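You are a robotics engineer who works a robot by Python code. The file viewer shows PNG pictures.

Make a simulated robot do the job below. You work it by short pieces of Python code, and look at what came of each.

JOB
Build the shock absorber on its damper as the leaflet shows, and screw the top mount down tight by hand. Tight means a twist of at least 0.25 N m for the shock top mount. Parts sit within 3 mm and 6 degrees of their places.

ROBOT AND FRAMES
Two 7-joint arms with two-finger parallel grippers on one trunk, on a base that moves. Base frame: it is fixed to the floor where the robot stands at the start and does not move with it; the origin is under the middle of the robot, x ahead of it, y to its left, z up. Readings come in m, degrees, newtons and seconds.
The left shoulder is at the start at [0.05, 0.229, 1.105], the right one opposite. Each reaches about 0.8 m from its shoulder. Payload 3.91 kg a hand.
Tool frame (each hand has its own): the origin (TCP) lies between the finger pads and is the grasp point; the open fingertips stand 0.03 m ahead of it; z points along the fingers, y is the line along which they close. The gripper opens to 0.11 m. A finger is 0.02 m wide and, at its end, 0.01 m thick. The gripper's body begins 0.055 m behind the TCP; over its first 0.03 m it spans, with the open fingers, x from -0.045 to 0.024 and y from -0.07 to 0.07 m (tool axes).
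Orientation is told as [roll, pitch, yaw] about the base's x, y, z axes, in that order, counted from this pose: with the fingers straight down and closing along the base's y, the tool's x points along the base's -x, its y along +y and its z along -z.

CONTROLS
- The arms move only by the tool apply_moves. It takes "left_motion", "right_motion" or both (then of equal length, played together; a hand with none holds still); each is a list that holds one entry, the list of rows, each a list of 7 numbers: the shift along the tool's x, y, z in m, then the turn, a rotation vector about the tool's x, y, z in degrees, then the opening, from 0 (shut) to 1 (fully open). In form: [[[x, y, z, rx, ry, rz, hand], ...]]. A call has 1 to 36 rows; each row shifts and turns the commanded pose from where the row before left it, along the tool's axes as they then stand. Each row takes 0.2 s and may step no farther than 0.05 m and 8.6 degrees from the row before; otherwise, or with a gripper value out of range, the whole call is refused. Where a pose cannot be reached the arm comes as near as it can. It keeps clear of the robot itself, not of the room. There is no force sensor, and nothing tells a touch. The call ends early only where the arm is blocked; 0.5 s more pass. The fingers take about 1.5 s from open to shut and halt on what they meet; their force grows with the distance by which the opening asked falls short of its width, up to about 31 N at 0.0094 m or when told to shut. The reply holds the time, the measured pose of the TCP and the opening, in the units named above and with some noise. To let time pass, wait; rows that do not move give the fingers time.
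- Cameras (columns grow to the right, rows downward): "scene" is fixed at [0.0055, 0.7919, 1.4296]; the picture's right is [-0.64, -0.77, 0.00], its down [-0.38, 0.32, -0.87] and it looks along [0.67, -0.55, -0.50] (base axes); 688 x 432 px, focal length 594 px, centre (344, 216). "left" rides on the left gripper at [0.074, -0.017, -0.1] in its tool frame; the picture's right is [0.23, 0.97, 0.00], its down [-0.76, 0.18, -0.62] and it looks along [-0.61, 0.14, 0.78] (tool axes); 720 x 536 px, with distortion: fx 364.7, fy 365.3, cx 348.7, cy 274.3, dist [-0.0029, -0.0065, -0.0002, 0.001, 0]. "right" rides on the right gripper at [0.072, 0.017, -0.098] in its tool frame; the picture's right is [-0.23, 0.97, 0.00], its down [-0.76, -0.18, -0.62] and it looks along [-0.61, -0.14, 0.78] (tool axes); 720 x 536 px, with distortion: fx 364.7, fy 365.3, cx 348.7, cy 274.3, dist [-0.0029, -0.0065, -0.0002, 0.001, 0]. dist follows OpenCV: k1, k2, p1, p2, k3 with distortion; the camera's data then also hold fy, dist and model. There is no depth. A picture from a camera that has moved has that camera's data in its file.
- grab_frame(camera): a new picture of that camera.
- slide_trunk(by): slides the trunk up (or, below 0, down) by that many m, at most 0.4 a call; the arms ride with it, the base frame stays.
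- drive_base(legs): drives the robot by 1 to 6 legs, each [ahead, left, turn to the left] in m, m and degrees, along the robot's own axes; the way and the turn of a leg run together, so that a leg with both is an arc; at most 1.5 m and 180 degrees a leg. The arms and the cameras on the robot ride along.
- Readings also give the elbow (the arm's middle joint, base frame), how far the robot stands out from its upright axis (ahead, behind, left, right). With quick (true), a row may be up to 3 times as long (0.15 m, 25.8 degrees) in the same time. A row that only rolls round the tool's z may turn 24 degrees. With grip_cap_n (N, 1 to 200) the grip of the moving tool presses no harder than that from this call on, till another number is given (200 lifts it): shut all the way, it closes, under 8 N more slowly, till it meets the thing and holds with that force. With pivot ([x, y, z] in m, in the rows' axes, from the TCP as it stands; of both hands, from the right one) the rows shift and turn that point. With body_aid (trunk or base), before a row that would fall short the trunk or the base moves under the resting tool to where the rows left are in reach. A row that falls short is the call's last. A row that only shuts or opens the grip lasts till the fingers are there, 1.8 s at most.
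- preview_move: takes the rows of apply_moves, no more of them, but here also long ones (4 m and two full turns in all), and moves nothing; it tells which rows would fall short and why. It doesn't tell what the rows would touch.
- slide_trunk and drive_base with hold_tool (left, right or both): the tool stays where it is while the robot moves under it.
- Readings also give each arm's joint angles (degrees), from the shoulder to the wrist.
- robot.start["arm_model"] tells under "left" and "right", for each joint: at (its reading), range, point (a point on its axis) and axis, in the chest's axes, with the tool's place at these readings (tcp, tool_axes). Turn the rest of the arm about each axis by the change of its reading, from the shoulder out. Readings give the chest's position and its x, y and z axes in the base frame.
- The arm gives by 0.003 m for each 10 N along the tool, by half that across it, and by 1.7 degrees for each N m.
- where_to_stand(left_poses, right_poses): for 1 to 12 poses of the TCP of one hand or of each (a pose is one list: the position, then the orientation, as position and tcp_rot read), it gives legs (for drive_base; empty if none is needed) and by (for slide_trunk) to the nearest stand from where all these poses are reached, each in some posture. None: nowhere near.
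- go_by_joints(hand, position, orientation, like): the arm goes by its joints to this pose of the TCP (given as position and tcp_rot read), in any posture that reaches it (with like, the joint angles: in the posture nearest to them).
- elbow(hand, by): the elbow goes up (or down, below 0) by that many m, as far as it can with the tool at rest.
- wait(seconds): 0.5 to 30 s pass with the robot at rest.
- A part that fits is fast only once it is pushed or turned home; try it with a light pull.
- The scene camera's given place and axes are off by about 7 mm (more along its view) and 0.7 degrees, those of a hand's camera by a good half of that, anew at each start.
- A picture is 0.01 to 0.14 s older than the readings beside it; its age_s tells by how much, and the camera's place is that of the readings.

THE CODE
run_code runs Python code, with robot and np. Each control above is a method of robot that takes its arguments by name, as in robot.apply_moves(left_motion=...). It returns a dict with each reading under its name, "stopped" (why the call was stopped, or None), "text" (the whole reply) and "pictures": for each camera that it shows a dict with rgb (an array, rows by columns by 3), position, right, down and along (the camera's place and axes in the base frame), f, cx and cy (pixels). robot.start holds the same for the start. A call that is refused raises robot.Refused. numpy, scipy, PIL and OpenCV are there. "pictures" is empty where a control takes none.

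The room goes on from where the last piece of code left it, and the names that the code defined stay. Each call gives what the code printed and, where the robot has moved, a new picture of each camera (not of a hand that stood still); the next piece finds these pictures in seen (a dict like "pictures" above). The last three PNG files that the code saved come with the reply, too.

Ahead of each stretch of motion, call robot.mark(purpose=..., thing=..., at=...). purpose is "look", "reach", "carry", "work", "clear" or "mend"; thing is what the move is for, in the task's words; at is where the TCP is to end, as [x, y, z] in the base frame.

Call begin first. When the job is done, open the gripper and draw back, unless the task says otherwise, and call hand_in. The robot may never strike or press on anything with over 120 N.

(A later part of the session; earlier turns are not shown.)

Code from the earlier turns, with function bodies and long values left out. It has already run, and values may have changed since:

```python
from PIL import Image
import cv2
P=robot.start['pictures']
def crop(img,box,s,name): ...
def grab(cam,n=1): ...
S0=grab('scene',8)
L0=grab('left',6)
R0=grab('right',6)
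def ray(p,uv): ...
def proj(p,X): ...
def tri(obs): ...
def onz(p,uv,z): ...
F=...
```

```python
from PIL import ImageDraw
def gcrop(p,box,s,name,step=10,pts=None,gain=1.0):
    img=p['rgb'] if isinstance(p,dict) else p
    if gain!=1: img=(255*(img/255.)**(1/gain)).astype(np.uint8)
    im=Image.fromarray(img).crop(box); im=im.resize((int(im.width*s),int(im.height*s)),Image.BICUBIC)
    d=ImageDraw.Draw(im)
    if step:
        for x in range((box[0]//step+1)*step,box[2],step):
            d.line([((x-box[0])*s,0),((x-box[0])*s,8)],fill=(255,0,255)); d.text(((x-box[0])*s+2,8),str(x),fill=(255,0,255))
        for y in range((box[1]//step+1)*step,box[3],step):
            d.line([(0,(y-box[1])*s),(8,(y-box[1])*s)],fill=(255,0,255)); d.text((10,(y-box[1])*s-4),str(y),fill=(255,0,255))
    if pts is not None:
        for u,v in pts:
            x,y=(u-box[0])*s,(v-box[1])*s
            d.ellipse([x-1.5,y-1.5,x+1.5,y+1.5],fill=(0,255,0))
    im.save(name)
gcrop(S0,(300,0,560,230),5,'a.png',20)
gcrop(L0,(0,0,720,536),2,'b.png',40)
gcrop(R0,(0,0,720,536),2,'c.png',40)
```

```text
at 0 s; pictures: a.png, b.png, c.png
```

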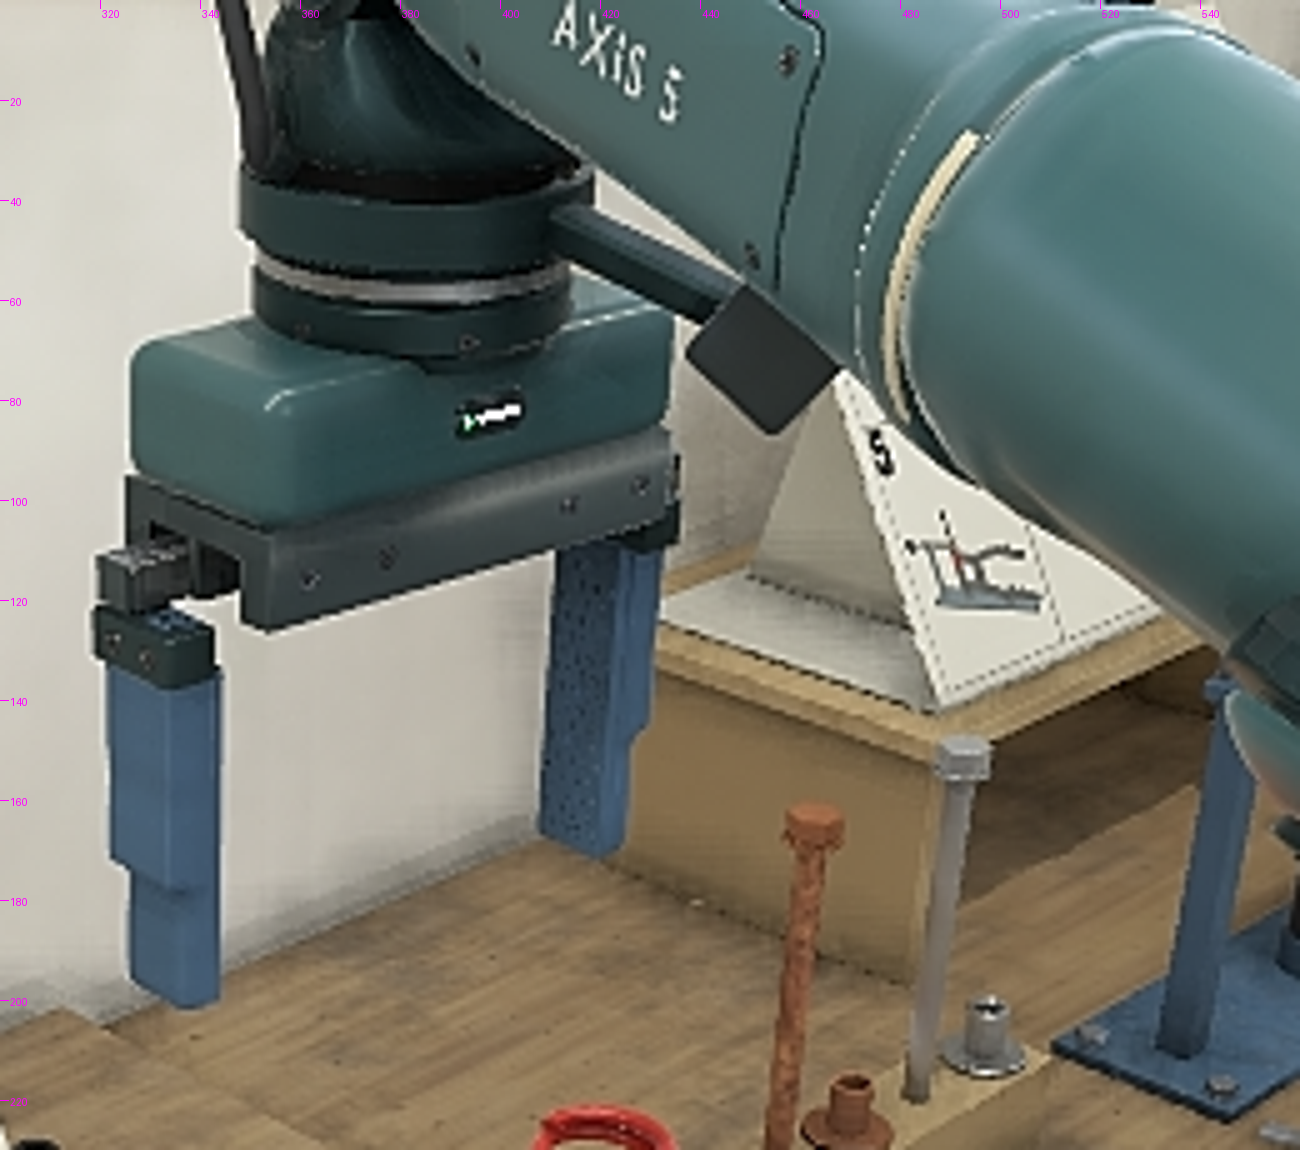

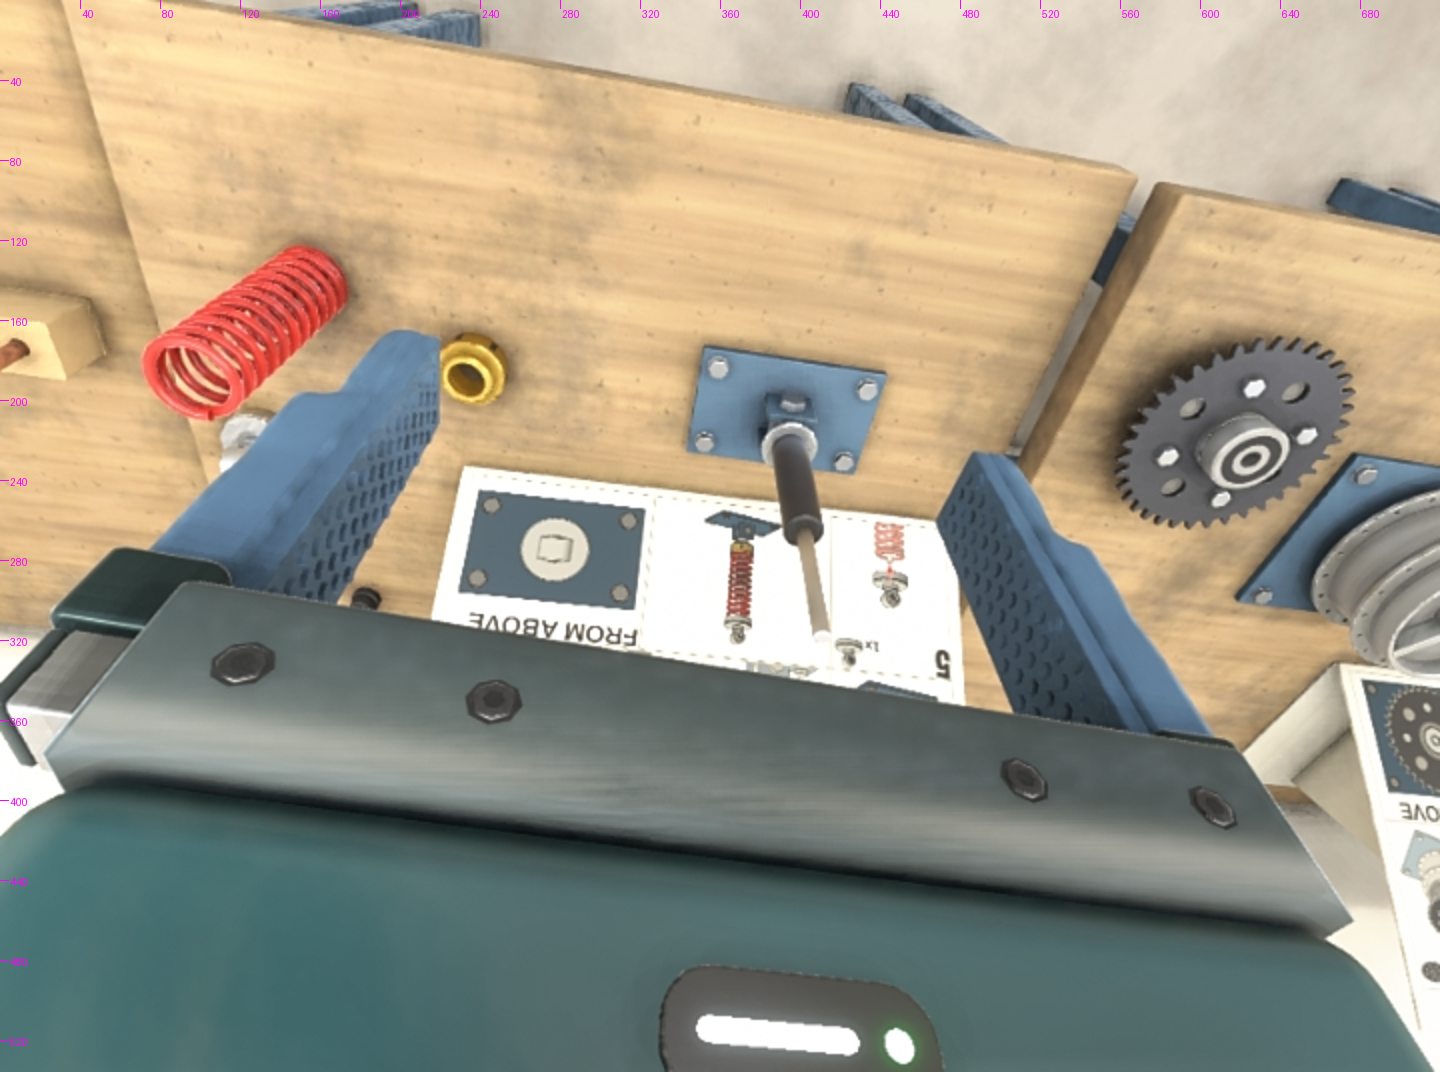

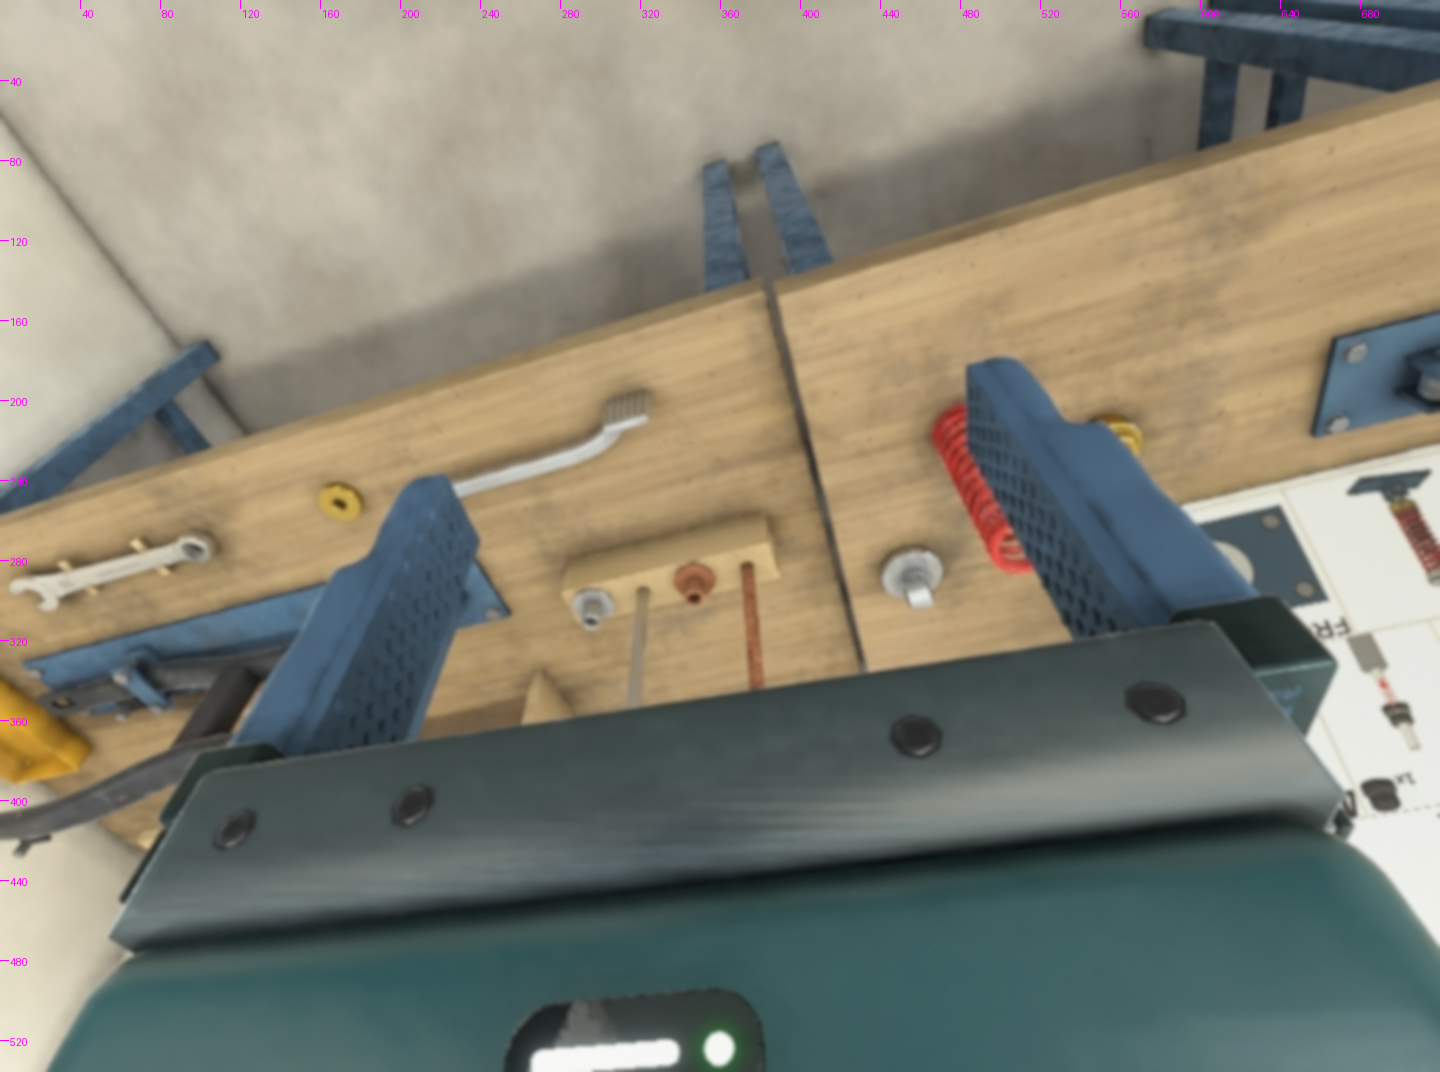

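```python
from scipy.spatial.transform import Rotation as Rot
from scipy.optimize import least_squares
R_DOWN=np.diag([-1.,1,-1])
def rpy2R(r): return Rot.from_euler('xyz',r,degrees=True).as_matrix()@R_DOWN
def R2rpy(R): return Rot.from_matrix(R@R_DOWN.T).as_euler('xyz',degrees=True)
def camR(p):
    R=np.stack([p['right'],p['down'],p['along']],1); U,_,V=np.linalg.svd(R); return U@V
st=robot.start
MOUNT={}
for h,p in (('left',L0),('right',R0)):
    m=st['arm_model'][h]; Rt=np.array(m['tool_axes']).T; U,_,V=np.linalg.svd(Rt); Rt=U@V
    t=np.array(m['tcp'])+np.array(st['chest position'])
    MOUNT[h]=(Rt.T@camR(p),Rt.T@(p['position']-t)); print(h,MOUNT[h])
def toolpose(p,h='left'):
    Rm,tm=MOUNT[h]; Rt=camR(p)@Rm.T; return Rt,p['position']-Rt@tm
def corr(p,d):
    R=camR(p); R2=R@Rot.from_rotvec(d[3:]).as_matrix()
    q=dict(p); q['position']=p['position']+R@d[:3]; q['right'],q['down'],q['along']=R2.T; return q
def fproj(p,X):
    X=np.atleast_2d(X)-p['position']; z=X@p['along']; x=X@p['right']/z; y=X@p['down']/z
    if 'dist' in p:
        k1,k2,p1,p2,k3=p['dist']; r2=x*x+y*y; g=1+k1*r2+k2*r2*r2
        x,y=x*g+2*p1*x*y+p2*(r2+2*x*x),y*g+p1*(r2+2*y*y)+2*p2*x*y
    return np.stack([p['f']*x+p['cx'],p.get('fy',p['f'])*y+p['cy']],1)
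S0['cam']='scene';L0['cam']='left';R0['cam']='right'
W={k:v for k,v in F.items() if k not in('bump',)}
W['lf_corner']=[(S0,(324,289.2)),(L0,(232.5,233.2))]
W['lb1']=[(S0,(306.7,279.9)),(L0,(245.9,252.9)),(R0,(635.2,260.6))]
W['lb2']=[(S0,(295,248.3)),(L0,(238.9,289)),(R0,(652.5,294.6))]
W['lb3']=[(S0,(257.9,306.2)),(L0,(314.4,260.6))]
W['lb4']=[(S0,(245.1,272.6)),(L0,(310,296.5))]
W['rustnut']=[(S0,(470.3,216.5)),(R0,(346.7,298.7))]
W['steelnut']=[(S0,(497.7,200.8)),(R0,(295.7,311))]
W['washer']=[(S0,(597,223)),(R0,(170,251.5))]
W['tcorner']=[(S0,(523,314.5)),(R0,(387.5,146))]
def solve0():
    keys=list(W); X0=np.array([tri(W[k])[0] for k in keys])
    x0=np.r_[np.zeros(18),[0.024,-0.066,0.035,0.058,0.01,0.03],X0.ravel()]
    def res(x):
        D={'scene':x[:6],'left':x[6:12],'right':x[12:18]}; sx,sz,y1,y2,fw,fz=x[18:24]
        C={id(p):corr(p,D[p['cam']]) for p in(S0,L0,R0)}
        r=[x[:3]/0.006,x[3:6]/0.009,x[6:9]/0.003,x[9:12]/0.005,x[12:15]/0.003,x[15:18]/0.005,[(sx-0.025)/0.001,(fw-0.01)/0.001,(fz-0.03)/0.0005]]
        for k,X in zip(keys,x[24:].reshape(-1,3)):
            for p,uv in W[k]: r.append((fproj(C[id(p)],X)[0]-uv)/0.6)
        Rl,tl=toolpose(L0);Rr,tr=toolpose(R0,'right')
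        scr=np.array([[sx,y,sz] for y in(y2,y1,-y1,-y2)])
        tips=np.array([[fw,-.055,fz],[-fw,-.055,fz],[fw,.055,fz],[-fw,.055,fz]])
        r.append((fproj(C[id(S0)],scr@Rl.T+tl)-[(362,115.5),(377.5,111.5),(413.7,100.7),(428.2,96.5)]).ravel()/0.6)
        r.append((fproj(C[id(L0)],scr@Rl.T+tl)-[(606.5,403.5),(512,390),(247,351),(121.5,332)]).ravel()/1)
        r.append((fproj(C[id(R0)],scr@Rr.T+tr)-[(578,351.5),(458,368),(206,402.5),(117.5,414.5)]).ravel()/1)
        r.append((fproj(C[id(L0)],tips@Rl.T+tl)-[(220,169),(219.5,211),(487,226.5),(469,263)]).ravel()/1.5)
        r.append((fproj(C[id(R0)],tips@Rr.T+tr)-[(222.5,238.5),(239.5,273),(483.5,183),(484,223)]).ravel()/1.5)
        r.append((fproj(C[id(S0)],tips[:2]@Rl.T+tl)-[(420,171.5),(407.7,166.5)]).ravel()/1.5)
        return np.concatenate(r)
    s=least_squares(res,x0,loss='soft_l1',x_scale=0.01)
    print(np.round(s.fun,1)); x=s.x
    print(x[:18].reshape(3,6),x[18:24])
    return x,dict(zip(keys,x[24:].reshape(-1,3)))
x,PT=solve0()
DEL={'scene':x[:6],'left':x[6:12],'right':x[12:18]}
for k,v in PT.items(): print(k,v)
```

```text
left (array([[ 0.2271, -0.7612, -0.6074],
       [ 0.9739,  0.1767,  0.1427],
       [-0.0013, -0.624 ,  0.7815]]), array([ 0.0735, -0.0171, -0.0999]))
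right (array([[-0.2262, -0.7623, -0.6064],
       [ 0.9741, -0.1774, -0.1404],
       [-0.0006, -0.6225,  0.7827]]), array([ 0.0737,  0.0164, -0.0987]))
[ -1.3  -1.1   2.7   1.1  -0.3  -1.1  -0.5   0.1  -0.9  -0.4  -1.4  -0.2
   0.   -0.9  -2.5  -0.4  -0.4   0.1  -2.3  -0.6   0.2  -0.1   0.5  -1.8
   0.9   0.4  -0.7   0.1   0.1   0.    0.2  -0.2   0.3  -1.9   0.9   0.3
  -1.   -0.1  -0.1  -0.   -0.1   0.2   0.3   0.    0.3   0.5   0.5   0.1
   0.6   0.1   0.    0.    0.1  -0.5  -0.1  -0.1  -0.2  -0.1  -0.1  -0.
  -0.1  -0.1  -0.1  -0.   -0.1  -0.   -4.6  48.4 -10.8  -0.5   0.7   0.1
  -2.7  50.2  -8.8  -0.4   1.   -0.1  -0.1  -0.   -0.1   0.    0.    0.
   0.1   0.2   0.3   0.1   0.3   0.1   0.2   0.1   0.2  -0.2  -0.2  -0.1
  -0.2   0.5   0.4   0.2   0.5   0.   -0.1   0.5  -0.8   0.    0.5  -1.1
   1.1  -0.    0.    0.5  -0.1   0.1  -0.2  -0.1   0.1  -0.1  -0.3   0.1
  -0.    0.4   0.2  -0.1   0.3  -0.7   0.6  -0.6   1.2  -0.2   0.   -0.8
  -0.9  -0.5  -0.8   0.   -1.5  -0.2  -0.2  -0.4   0.5  -0.7  -0.9  -0.2
  -1.1]
[[-0.0078 -0.0064  0.0164  0.01   -0.0023 -0.0099]
 [-0.0014  0.0002 -0.0028 -0.0021 -0.0071 -0.001 ]
 [ 0.0001 -0.0028 -0.0075 -0.0018 -0.0022  0.0006]] [ 0.0227 -0.0616  0.0249  0.0454  0.0094  0.0301]
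b_near_r [0.6074 0.4251 0.7697]
b_near_l [0.5969 0.5392 0.7726]
b_far_r [0.671  0.4298 0.7699]
b_far_l [0.6603 0.5435 0.7721]
tip [0.6343 0.4851 1.0049]
bodytop [0.6328 0.4847 0.9156]
collar [0.6445 0.2506 0.7924]
springtop [0.6039 0.1413 0.9223]
mount [0.7534 0.0831 0.7733]
lf_corner [0.7343 0.2474 0.7719]
lb1 [0.6778 0.3255 0.8644]
lb2 [0.7045 0.328  0.9111]
lb3 [0.7407 0.3847 0.7956]
lb4 [0.7706 0.3872 0.8498]
rustnut [ 0.6974 -0.1146  0.8153]
steelnut [ 0.7015 -0.2107  0.8196]
washer [ 0.5676 -0.4149  0.7508]
tcorner [0.4684 0.0019 0.7553]
at 0 s; pictures: none, as the robot has not moved
```

```python
W['lb1']=W['lb1'][:2];W['lb2']=W['lb2'][:2]
W['lb3'].append((R0,(635.2,260.6)));W['lb4'].append((R0,(652.5,294.6)))
x,PT=solve0()
DEL={'scene':x[:6],'left':x[6:12],'right':x[12:18]}
for k,v in PT.items(): print(k,v)
def C(p): return corr(p,DEL[p['cam']])
s,l,r_=C(S0),C(L0),C(R0)
zt=PT['tcorner'][2]
for zt in (0.75,0.757,0.762):
  print(zt)
  print('edge',onz(l,(567,91),zt),onz(l,(240,29),zt),onz(s,(390,431),zt))
  print('bump',onz(s,(308.3,237),zt+0.004),onz(l,(183,298.5),zt+0.004))
  print('leaflet near-left',onz(s,(109.5,411),zt),'far',onz(s,(57,346),zt), 'table far corner',onz(s,(312,202),zt))
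```

```text
[-1.  -1.2  1.5  0.7 -0.7 -1.  -0.5  0.1 -1.  -0.6 -1.4 -0.3  0.1 -0.9
 -2.5  0.1 -0.8 -0.1 -2.7 -0.6  0.2  0.2 -0.1  0.2  0.2 -0.1 -0.1  0.1
  0.1  0.   0.1  0.1 -0.1  0.1  0.2 -0.1 -0.3 -0.2 -0.1 -0.1 -0.2  0.1
  0.2  0.   0.1  0.4  0.4  0.1  0.5  0.2  0.1  0.1  0.2  0.   0.   0.
  0.  -0.1 -0.1 -0.  -0.1 -0.1 -0.1 -0.  -0.1 -0.2 -0.2 -0.1 -0.2 -0.2
 -0.1 -0.  -0.2 -0.2 -0.1 -0.1 -0.3  0.1  0.1 -0.2 -0.  -0.2 -0.1  0.1
  0.   0.1  0.1  0.   0.1  0.   0.   0.   0.  -0.1 -0.1 -0.  -0.1  0.3
  0.3  0.2  0.3  0.1 -0.   0.5 -0.7 -0.   0.4 -1.1  0.9 -0.1  0.   0.4
 -0.   0.1 -0.2 -0.1  0.   0.1 -0.1  0.1  0.1  0.2  0.1 -0.2 -0.  -0.5
  0.4 -0.4  0.9  0.  -0.1 -0.7 -1.1 -0.3 -0.6  0.2 -1.3 -0.2  0.2 -0.3
  0.8 -0.5 -1.5  0.1 -1.7]
[[-0.0063 -0.0072  0.0092  0.0064 -0.0063 -0.0094]
 [-0.0015  0.0002 -0.0029 -0.0032 -0.0068 -0.0015]
 [ 0.0004 -0.0026 -0.0076  0.0004 -0.0041 -0.0005]] [ 0.0223 -0.0615  0.0251  0.0457  0.0094  0.0301]
b_near_r [0.6095 0.4276 0.7641]
b_near_l [0.601  0.5423 0.7642]
b_far_r [0.6739 0.4324 0.764 ]
b_far_l [0.6657 0.5468 0.7635]
tip [0.6383 0.487  1.001 ]
bodytop [0.6372 0.4867 0.9099]
collar [0.6508 0.2483 0.7824]
springtop [0.6099 0.136  0.9141]
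mount [0.7571 0.0832 0.7668]
lf_corner [0.7431 0.2449 0.7607]
lb1 [0.7585 0.2733 0.7864]
lb2 [0.7882 0.2764 0.8422]
lb3 [0.7486 0.3852 0.7859]
lb4 [0.7791 0.3876 0.8413]
rustnut [ 0.7011 -0.1166  0.8088]
steelnut [ 0.706  -0.2141  0.8124]
washer [ 0.5721 -0.4235  0.7404]
tcorner [0.469  0.0012 0.7494]
0.75
edge [0.4278 0.6626 0.75  ] [0.4555 0.2421 0.75  ] [0.4285 0.3674 0.75  ]
bump [0.9225 0.1508 0.754 ] [0.9213 0.154  0.754 ]
leaflet near-left [0.7143 0.6641 0.75  ] far [0.908  0.6816 0.75  ] table far corner [1.0539 0.0439 0.75  ]
0.757
edge [0.4272 0.6586 0.757 ] [0.4545 0.2437 0.757 ] [0.4243 0.3717 0.757 ]
bump [0.9131 0.1574 0.761 ] [0.914  0.1568 0.761 ]
leaflet near-left [0.7071 0.6654 0.757 ] far [0.8989 0.6827 0.757 ] table far corner [1.0433 0.0516 0.757 ]
0.762
edge [0.4267 0.6557 0.762 ] [0.4538 0.2448 0.762 ] [0.4213 0.3748 0.762 ]
bump [0.9065 0.1621 0.766 ] [0.9088 0.1588 0.766 ]
leaflet near-left [0.702  0.6663 0.762 ] far [0.8923 0.6835 0.762 ] table far corner [1.0357 0.0571 0.762 ]
at 0 s; pictures: none, as the robot has not moved
```

```python
print('legs',onz(l,(427,42),0),onz(l,(457,48),0),onz(l,(236,15),0),onz(r_,(357,81),0),onz(r_,(384,72),0),onz(r_,(575,12),0))
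def side(t,az):
    t=np.radians(t);a=np.radians(az)
    h=np.array([np.cos(a),np.sin(a),0]);up=np.array([0,0,1.])
    z=np.sin(t)*h-np.cos(t)*up; x=np.cos(t)*h+np.sin(t)*up
    return np.stack([x,np.cross(z,x),z],1)
def vert(yaw): return rpy2R([0,0,yaw])
M=st['arm_model']['left']
Q0=np.array(M['at']);PTS=np.array(M['point']);AX=np.array(M['axis']);AX/=np.linalg.norm(AX,axis=1)[:,None]
RNG=np.array(M['range'])
def fk(q,chest,head=0,allp=False):
    R=np.eye(3);t=np.zeros(3);ps=[]
    for i in range(7):
        ps.append(R@PTS[i]+t)
        Ri=Rot.from_rotvec(AX[i]*np.radians(q[i]-Q0[i])).as_matrix()
        t=t+R@(PTS[i]-Ri@PTS[i]);R=R@Ri
    H=Rot.from_euler('z',head,degrees=True).as_matrix()
    p=H@(R@np.array(M['tcp'])+t)+chest; Rt=H@R@np.array(M['tool_axes']).T
    return (p,Rt,np.array(ps)@H.T+chest) if allp else (p,Rt)
def ik(p,R,q0,chest,head=0,w=0.0002):
    def f(q):
        a,b=fk(q,chest,head); return np.r_[(a-p)*10,Rot.from_matrix(b@R.T).as_rotvec()*2,(q-q0)*w]
    s=least_squares(f,np.clip(q0,RNG[:,0]+.1,RNG[:,1]-.1),bounds=(RNG[:,0],RNG[:,1]))
    return s.x,np.linalg.norm(s.fun[:6])
poses={'collar':([.645,.248,.77],side(65,0)),'rodhi':([.63,.485,1.03],side(65,20)),'rodlo':([.63,.485,.81],side(65,20)),
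'bump':([.91,.155,.775],side(55,0)),'spring':([.605,.136,.87],side(65,-10)),'sprhi':([.63,.485,1.14],side(65,20)),
'mount':([.757,.083,.81],vert(180)),'screw':([.637,.487,1.05],vert(180))}
r=robot.where_to_stand(left_poses=[list(map(float,list(p)+list(R2rpy(R)))) for p,R in poses.values()]);print(r['text'])
for ch,hd in (([.15,-.02,1.105],0),([.15,-.02,1.03],0)):
  print(ch)
  for seed in (Q0+[0,0,0,0,0,40,-170],np.array([-27,135,37,76,-52,60,14])):
    q=seed
    for k,(p,R) in poses.items():
        q,e=ik(np.array(p),R,q,np.array(ch),hd); print(k,q.round(),round(e,4),fk(q,np.array(ch),hd,True)[2][3])
    print()
```

```text
legs [0.4684 0.6127 0.    ] [0.4625 0.7054 0.    ] [0.5283 0.0571 0.    ] [ 0.5121 -0.0433  0.    ] [0.5067 0.045  0.    ] [0.4788 0.61   0.    ]
legs: [[0.15, 0.0, 0.0], [0.0, 0.0, -15.0]]
by: 0.0
[0.15, -0.02, 1.105]
collar [ -66.  147.   -1.  111.  137.   50. -172.] 0.8328 [0.4456 0.378  1.1924]
rodhi [ -16.  147.  -33.  116.  144.   29. -172.] 0.2164 [0.287  0.3869 1.3444]
rodlo [ -66.  147.  -18.  104.  159.   60. -172.] 0.0638 [0.4421 0.3831 1.192 ]
bump [ -66.  147.   26.   84.  133.    5. -172.] 1.8465 [0.4492 0.3705 1.1963]
spring [ -54.  147.    5.  123.  129.   44. -172.] 1.0442 [0.4224 0.3764 1.243 ]
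sprhi [   3.  147.  -29.  110.  140.    5. -172.] 0.2543 [0.2061 0.3861 1.3602]
mount [ -66.  147.   44.   94.  109.  -38. -132.] 1.309 [0.4503 0.3663 1.2006]
screw [ -66.  115.   80.   70.   94. -103. -172.] 0.1555 [0.3384 0.4811 1.1628]

collar [-66. 147.   8. 118. -15. -55. -24.] 0.518 [0.4471 0.3754 1.1933]
rodhi [-16. 147. -29. 119. -15. -31. -13.] 0.0001 [0.2856 0.3859 1.3457]
rodlo [  7.  80. -41. 104. -15. -39. -74.] 0.0003 [0.2234 0.5123 1.0421]
bump [  60.    7.  -57.   30.   18.  -28. -139.] 0.0007 [0.4741 0.2323 0.9606]
spring [  20.   47.  -49.  132.   -8.  -64. -120.] 0.0002 [0.2894 0.4237 0.899 ]
sprhi [  49.   96.  -29.  114.   56.  -59. -130.] 0.0002 [0.1962 0.5185 1.1316]
mount [  68.    6.  -58.   44.   54.  -93. -149.] 0.0004 [0.4912 0.2236 0.9979]
screw [ 107.   65.  -89.   70.   90. -107. -172.] 0.1524 [0.3429 0.4815 1.1481]

[0.15, -0.02, 1.03]
collar [ -59.  147.   -3.  116.  137.   53. -172.] 0.7412 [0.4321 0.3787 1.1476]
rodhi [  -2.  147.  -31.  113.  141.   12. -172.] 0.2496 [0.2271 0.3865 1.2835]
rodlo [ -50.  147.  -25.  111.  154.   55. -172.] 0.0964 [0.4076 0.3849 1.18  ]
bump [ -66.  147.   31.   80.  131.    2. -172.] 1.4449 [0.4497 0.3692 1.1224]
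spring [ -36.  147.    2.  130.  132.   35. -172.] 0.9618 [0.3691 0.3771 1.2291]
sprhi [   9.  147.  -19.  107.   92.  -16. -123.] 0.0006 [0.178  0.3834 1.2862]
mount [ -66.  147.   53.   90.  110.  -50. -133.] 1.0364 [0.4504 0.3645 1.1282]
screw [ -64.  120.   90.   64.   90. -114. -172.] 0.2368 [0.3534 0.4688 1.1041]

collar [-65. 147.  13. 122. -11. -66. -29.] 0.0003 [0.4458 0.3757 1.1212]
rodhi [ -2. 147. -27. 117.   7. -17. -37.] 0.0002 [0.2265 0.3854 1.2844]
rodlo [-37. 119. -12. 112. -16. -45. -35.] 0.0001 [0.3037 0.4821 1.1356]
bump [-66. 147.  36.  86.  34. -19. -76.] 1.3368 [0.45   0.3679 1.1237]
spring [-64. 136.  41. 139.   6. -69. -62.] 0.0002 [0.4157 0.4144 1.1185]
sprhi [ -34.   94.   68.  107.   63.  -71. -140.] 0.0003 [0.2298 0.5167 1.0611]
mount [ -66.  147.   53.   90.  110.  -50. -133.] 1.0364 [0.4504 0.3645 1.1282]
screw [ -64.  120.   90.   64.   90. -114. -172.] 0.2368 [0.3534 0.4688 1.1041]
at 0 s; pictures: scene
```

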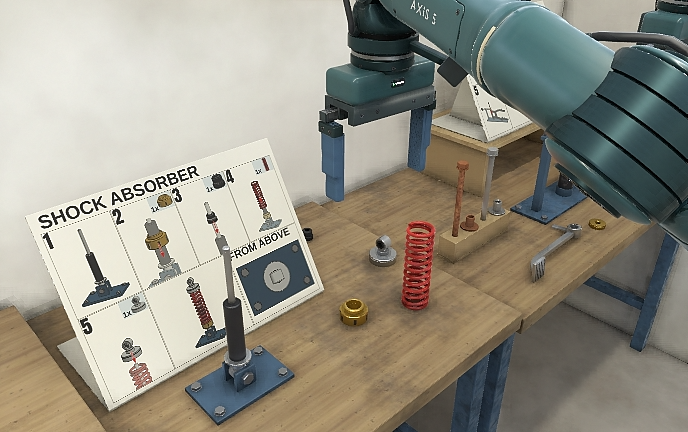

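```python
def sols(p,R,chest,head=0,swivels=range(-90,181,15)):
    # analytic SRS scan; swivel 0 = elbow down, 90 = elbow out (left), 180 = elbow up
    H=Rot.from_euler('z',head,degrees=True).as_matrix()
    p=H.T@(np.array(p)-chest);R=H.T@R
    S=PTS[1];Wc=p-R[:,2]*0.19
    a=np.linalg.norm(PTS[3]-S);b=np.linalg.norm(PTS[5]-PTS[3]);d=np.linalg.norm(Wc-S)
    if d>a+b: return d,[]
    u=(Wc-S)/d;dn=np.array([0,0,-1.]);dn=dn-u*(dn@u);dn/=np.linalg.norm(dn);out=np.cross(u,dn)
    xx=(a*a-b*b+d*d)/(2*d);hh=np.sqrt(a*a-xx*xx);res=[]
    for sw in swivels:
        E=S+u*xx+hh*(np.cos(np.radians(sw))*dn+np.sin(np.radians(sw))*out)
        v=(E-S)/a
        q1=np.degrees(np.arctan2(v[0],-v[2]));q2=np.degrees(np.arcsin(v[1]))
        for qa in ([q1,q2],[(q1+360)%360-180,180-q2]):
            if not(-75<qa[0]<175 and -30<qa[1]<150): continue
            best=None
            for q3 in(-120,0,120):
                def f(z):
                    q=np.r_[z,0,0,0];ps=fk(q,np.zeros(3),0,True)[2];return np.r_[(ps[5]-Wc)*3,(ps[3]-E)]
                s=least_squares(f,np.r_[qa,q3,80],bounds=([-200,-200,-200,0],[200,200,200,170]))
                if best is None or s.cost<best.cost-1e-7:best=s
                if s.cost<1e-4:break
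            z=best.x
            for w0 in([0,-60,0],[0,60,0]):
                def g(w): return Rot.from_matrix(fk(np.r_[z,w],np.zeros(3))[1]@R.T).as_rotvec()
                w=(least_squares(g,np.array(w0,float)).x+180)%360-180;break
            for ww in (w,(np.array([w[0]+180,-w[1],w[2]+180])+180)%360-180):
                q=np.r_[z,ww];m=np.minimum(q-RNG[:,0],RNG[:,1]-q).min()
                if m>0: res.append((sw,q,m,H@E+chest))
    return d,res
ch=np.array([.15,-.02,1.105])
for k,(p,R) in poses.items():
    d,rs=sols(p,R,ch,0,range(30,181,30));print(k,round(d,3))
    for sw,q,m,E in rs: print('  ',sw,q.round(),round(m),E.round(2))
```

```text
collar 0.375
   30 [  -7.   23.  -10.  112.   -4.  -38. -152.] 20 [0.18 0.33 0.82]
   60 [   4.   46.  -34.  112.  -17.  -43. -114.] 32 [0.23 0.42 0.88]
   60 [  4.  46. -34. 112. 163.  43.  66.] 1 [0.23 0.42 0.88]
   90 [ 38.  60. -79. 112. -22. -52. -81.] 32 [0.31 0.47 0.97]
   90 [ 38.  60. -79. 112. 158.  52.  99.] 6 [0.31 0.47 0.97]
   120 [  81.   53. -133.  112.  -22.  -61.  -53.] 14 [0.39 0.45 1.06]
   120 [  81.   53. -133.  112.  158.   61.  127.] 6 [0.39 0.45 1.06]
rodhi 0.345
   90 [  86.   97.  -86.  119.   36.  -48. -116.] 25 [0.18 0.52 1.11]
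   90 [  86.   97.  -86.  119. -144.   48.   64.] 20 [0.18 0.52 1.11]
   120 [  7. 116. -24. 119.  24. -34. -81.] 25 [0.2  0.49 1.23]
   120 [   7.  116.  -24.  119. -156.   34.   99.] 8 [0.2  0.49 1.23]
   150 [-10. 139. -26. 119.  -4. -29. -31.] 8 [0.26 0.42 1.33]
   150 [-10. 139. -26. 119.  -4. -29. -31.] 8 [0.26 0.42 1.33]
   180 [155.  19. 145. 119. -29. -37.  16.] 2 [0.34 0.32 1.36]
   180 [ 155.   19.  145.  119.  151.   37. -164.] 2 [0.34 0.32 1.36]
rodlo 0.406
   30 [  -7.   24.   23.  104.   18.  -41. -172.] 0 [0.19 0.34 0.83]
   30 [  -7.   24.   23.  104. -162.   41.    8.] 2 [0.19 0.34 0.83]
   60 [ -14.   47.    8.  104.    6.  -36. -134.] 38 [0.17 0.44 0.9 ]
   90 [-12.  70. -13. 104.  -9. -36. -93.] 40 [0.2  0.5  0.99]
   120 [  89.   81. -132.  104.  -20.  -43.  -56.] 15 [0.26 0.51 1.09]
   120 [  89.   81. -132.  104.  160.   43.  124.] 4 [0.26 0.51 1.09]
   150 [-62. 120.   1. 104. -23. -51. -25.] 4 [0.35 0.48 1.16]
   150 [-62. 120.   1. 104. 157.  51. 155.] 4 [0.35 0.48 1.16]
bump 0.599
   30 [  56.    3.  -32.   30.    6.  -29. -153.] 19 [0.47 0.21 0.94]
   60 [  61.    8.  -62.   30.   20.  -28. -136.] 28 [0.48 0.23 0.96]
   60 [  61.    8.  -62.   30. -160.   28.   44.] 4 [0.48 0.23 0.96]
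   90 [  69.   10.  -92.   30.   35.  -24. -120.] 28 [0.49 0.24 0.99]
   90 [  69.   10.  -92.   30. -145.   24.   60.] 19 [0.49 0.24 0.99]
   120 [  76.    7. -122.   30.   49.  -19. -104.] 25 [0.5  0.23 1.02]
   120 [  76.    7. -122.   30. -131.   19.   76.] 25 [0.5  0.23 1.02]
spring 0.285
   30 [   2.   27.  -26.  132.   -5.  -61. -148.] 12 [0.23 0.34 0.83]
   60 [  23.   48.  -52.  132.   -8.  -64. -117.] 12 [0.3  0.43 0.91]
   90 [  66.   55. -100.  132.   -8.  -68.  -87.] 12 [0.38 0.45 1.02]
   120 [ 101.   41. -140.  132.   -7.  -72.  -57.] 7 [0.44 0.4  1.14]
sprhi 0.364
   30 [  33.   53.   17.  114.   36.  -91. -161.] 11 [0.32 0.46 0.96]
   30 [  33.   53.   17.  114. -144.   91.   19.] 20 [0.32 0.46 0.96]
   90 [  31.  102.  -16.  114.   58.  -53. -126.] 30 [0.19 0.51 1.17]
   90 [  31.  102.  -16.  114. -122.   53.   54.] 30 [0.19 0.51 1.17]
   120 [  14.  126.  -17.  114.   58.  -31. -105.] 21 [0.18 0.46 1.28]
   120 [  14.  126.  -17.  114. -122.   31.   75.] 21 [0.18 0.46 1.28]
   180 [168.  10. 142. 114. -52. -22.  42.] 2 [0.28 0.27 1.4 ]
   180 [ 168.   10.  142.  114.  128.   22. -138.] 2 [0.28 0.27 1.4 ]
mount 0.581
   30 [  61.   -1.  -34.   44.   30.  -99. -156.] 16 [0.48 0.19 0.97]
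   30 [  61.   -1.  -34.   44. -150.   99.   24.] 14 [0.48 0.19 0.97]
   60 [  69.    7.  -63.   44.   58.  -91. -148.] 24 [0.49 0.23 1.  ]
   60 [  69.    7.  -63.   44. -122.   91.   32.] 24 [0.49 0.23 1.  ]
   90 [  80.    9.  -92.   44.   86.  -80. -145.] 27 [0.5  0.24 1.05]
   90 [ 80.   9. -92.  44. -94.  80.  35.] 32 [0.5  0.24 1.05]
   120 [  91.    6. -122.   44.  -66.   69.   33.] 25 [0.51 0.22 1.1 ]
   120 [  91.    6. -122.   44.  114.  -69. -147.] 25 [0.51 0.22 1.1 ]
screw 0.535
   90 [ 118.   63. -107.   65.  -82.  102.    2.] 13 [0.34 0.48 1.17]
   90 [-62. 117.  73.  65. -82. 102.   2.] 4 [0.34 0.48 1.17]
   120 [-40. 128.  28.  65. -57.  87.  -4.] 19 [0.34 0.45 1.25]
   150 [-34. 143.  -1.  65. -30.  76. -16.] 4 [0.36 0.4  1.3 ]
   150 [-34. 143.  -1.  65. 150. -76. 164.] 4 [0.36 0.4  1.3 ]
at 0 s; pictures: none, as the robot has not moved
```

```python
def tcp_for(c,R,off): return np.array(c,float)-R[:,2]*off
poses={}
for k,c,R,off in [('collar',[.651,.248,.77],side(60,0),.017),('rodhi',[.637,.487,1.035],side(60,20),.017),('rodlo',[.637,.487,.82],side(60,20),.017),
 ('bump',[.92,.153,.77],side(40,0),.02),('bumphi',[.637,.487,1.03],side(40,20),.02),('bumplo',[.637,.487,.925],side(40,20),.02),
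 ('spring',[.61,.136,.895],side(35,0),.012),('sprhi',[.637,.487,1.16],side(35,20),.012),('mount',[.757,.083,.795],vert(0),.018),('screw',[.637,.487,1.04],vert(0),.018)]:
    poses[k]=(tcp_for(c,R,off),R)
r=robot.where_to_stand(left_poses=[list(map(float,list(p)+list(R2rpy(R)))) for p,R in poses.values()]);print(r['text'])
ch=np.array([.148,.02,1.105])
for k,(p,R) in poses.items():
    d,rs=sols(p,R,ch,-15,range(60,151,30));print(k,round(d,3))
    for sw,q,m,E in rs:
        if q[5]<0: print('  ',sw,q.round(),round(m),E.round(2))
```

```text
legs: [[0.15, 0.0, 0.0], [0.0, 0.0, -15.0]]
by: 0.0
collar 0.317
   60 [ -21.   46.  -11.  125.  -15.  -53. -115.] 19 [0.25 0.46 0.89]
   90 [  2.  69. -45. 125. -19. -61. -84.] 19 [0.35 0.5  0.98]
   120 [  81.   69. -135.  125.  -18.  -70.  -56.] 12 [0.44 0.47 1.07]
rodhi 0.292
   60 [ 135.  124. -109.  130.   45.  -73. -141.] 14 [0.22 0.51 0.99]
   60 [ 135.  124. -109.  130.   45.  -73. -141.] 14 [0.22 0.51 0.99]
   90 [  84.  122.  -79.  130.   47.  -53. -120.] 14 [0.19 0.53 1.12]
   120 [ 42. 132. -58. 130.  37. -34. -90.] 14 [0.2  0.49 1.26]
rodlo 0.342
   60 [ 142.  145. -143.  119.   14.  -45. -140.] 2 [0.17 0.45 0.9 ]
   60 [ 142.  145. -143.  119.   14.  -45. -140.] 2 [0.17 0.45 0.9 ]
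   90 [ 120.  124. -144.  119.    0.  -41. -102.] 3 [0.2  0.52 1.01]
   90 [ 120.  124. -144.  119.    0.  -41. -102.] 3 [0.2  0.52 1.01]
   120 [  73.  106. -116.  119.  -14.  -45.  -63.] 25 [0.27 0.54 1.12]
   150 [-14. 111. -48. 119. -21. -53. -30.] 25 [0.37 0.5  1.2 ]
   150 [-14. 111. -48. 119. -21. -53. -30.] 25 [0.37 0.5  1.2 ]
bump 0.562
   60 [  56.   28.  -53.   54.   31.  -54. -140.] 32 [0.52 0.3  0.96]
   90 [  71.   33.  -87.   54.   49.  -45. -126.] 46 [0.54 0.31 1.02]
   120 [  86.   30. -122.   54.   67.  -33. -114.] 25 [0.56 0.29 1.07]
bumphi 0.343
   60 [ 139.  112. -107.  119.   62.  -92. -144.] 23 [0.27 0.53 1.03]
   60 [ 139.  112. -107.  119.   62.  -92. -144.] 23 [0.27 0.53 1.03]
   90 [  72.  115.  -61.  119.   75.  -68. -134.] 25 [0.23 0.53 1.15]
   120 [  34.  131.  -45.  119.   87.  -42. -129.] 16 [0.22 0.49 1.27]
bumplo 0.332
   60 [ 144.  124. -126.  122.   49.  -82. -146.] 21 [0.24 0.51 0.97]
   60 [ 144.  124. -126.  122.   49.  -82. -146.] 21 [0.24 0.51 0.97]
   90 [  94.  114.  -97.  122.   57.  -60. -129.] 22 [0.23 0.54 1.09]
   120 [  37.  120.  -60.  122.   59.  -38. -110.] 22 [0.25 0.52 1.22]
   150 [  3. 136. -48. 122.  37. -17. -71.] 11 [0.32 0.45 1.32]
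spring 0.26
   60 [  37.   49.  -43.  137.   33. -107. -108.] 7 [0.45 0.41 0.94]
   90 [ 82.  60. -92. 137.  46. -89. -86.] 7 [0.49 0.44 1.08]
   120 [ 125.   48. -140.  137.   52.  -67.  -67.] 7 [0.49 0.39 1.22]
   120 [-55. 132.  40. 137.  52. -67. -67.] 7 [0.49 0.39 1.22]
sprhi 0.413
   60 [  80.   96.  -37.  102.   77. -104. -145.] 11 [0.32 0.53 1.12]
   90 [  41.  117.  -19.  102.   96.  -81. -144.] 28 [0.26 0.52 1.22]
   120 [  27.  138.  -27.  102.  117.  -58. -151.] 9 [0.23 0.46 1.31]
mount 0.532
   60 [ 61.  27. -56.  67.  59. -97.  45.] 18 [0.53 0.28 0.98]
   90 [ 79.  32. -90.  67.  84. -81.  50.] 34 [0.55 0.3  1.05]
   120 [  97.   27. -124.   67.  109.  -64.   48.] 23 [0.56 0.28 1.13]
screw 0.483
   90 [   6.  103.    6.   83.  102. -103.   10.] 12 [0.35 0.52 1.18]
   120 [  2. 122. -14.  83. 124. -84.   2.] 25 [0.34 0.48 1.27]
   150 [ -9. 141. -29.  83. 149. -70. -13.] 6 [0.36 0.41 1.33]
at 0 s; pictures: scene
```

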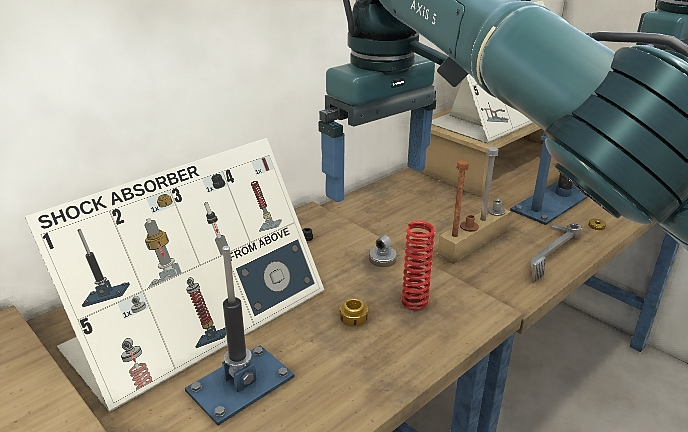

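```python
robot.mark(purpose='reach',thing='gold spring collar',at=[0.636,0.248,0.778])
r=robot.drive_base(legs=[[0.14,0.085,-12]]);print(r['text'])
LAST=r
S1=grab('scene',4);L1=grab('left',4);R1=grab('right',3)
S1['cam']='scene';L1['cam']='left';R1['cam']='right'
print(toolpose(L1))
```

```text
time_s: 1.7
left_position: [0.6753, 0.3435, 1.1701]
left_tcp_rot: [0.0, 0.0, -12.3]
left_width: 0.1102
left_joint angles: [-27.1, 135.1, 36.7, 76.5, 128.2, -99.1, 14.5]
left_elbow: [0.4067, 0.4625, 1.3026]
right_position: [0.4849, -0.035, 1.1915]
right_tcp_rot: [0.0, 0.1, -12.4]
right_width: 0.11
right_joint angles: [116.1, 15.7, -68.8, 91.3, -61.4, 115.2, -93.0]
right_elbow: [0.3972, -0.2874, 1.2454]
trunk travel left (down, up): [-0.325, 0.178]
robot x, y, heading: [0.1463, 0.0674, -12.3]
stands out: [0.502, 0.295, 0.511, 0.36]
chest position: [0.148, 0.0678, 1.1058]
chest axes: [[0.9769, -0.2138, -0.0004], [0.2138, 0.9769, -0.0002], [0.0005, 0.0001, 1.0]]
(array([[-0.9768,  0.2142, -0.0007],
       [ 0.2142,  0.9768, -0.0022],
       [ 0.0002, -0.0023, -1.    ]]), array([0.676 , 0.3436, 1.1708]))
at 2 s; pictures: scene, right, left
```

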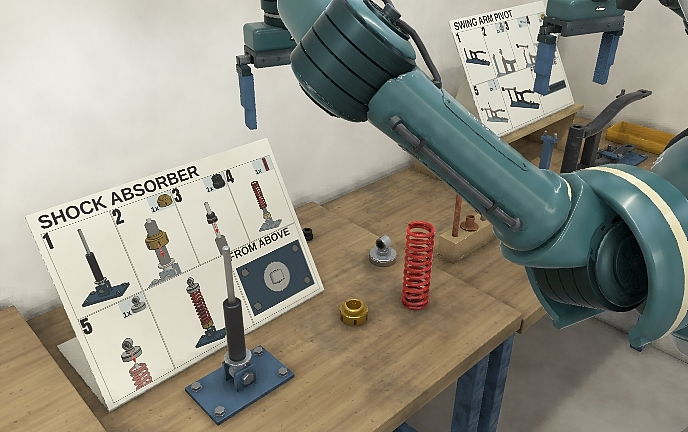

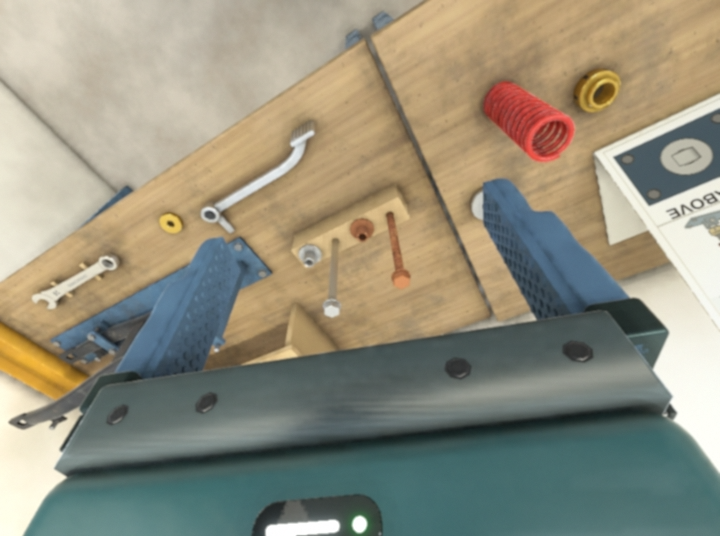

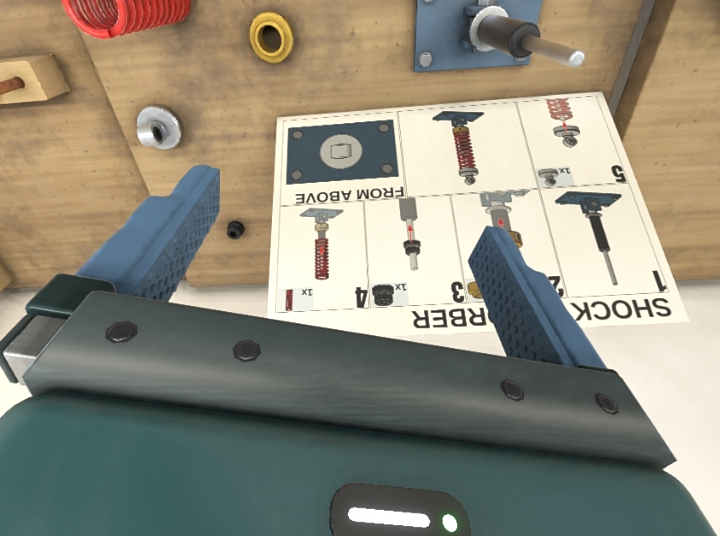

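```python
gcrop(L1,(120,0,340,260),5,'a.png',20)
gcrop(L1,(400,0,620,130),6,'b.png',20)
im=Image.fromarray(L1['rgb']).crop((260,85,700,340)).rotate(180).resize((1540,892),Image.BICUBIC);im.save('c.png')
```

```text
at 2 s; pictures: a.png, b.png, c.png
```

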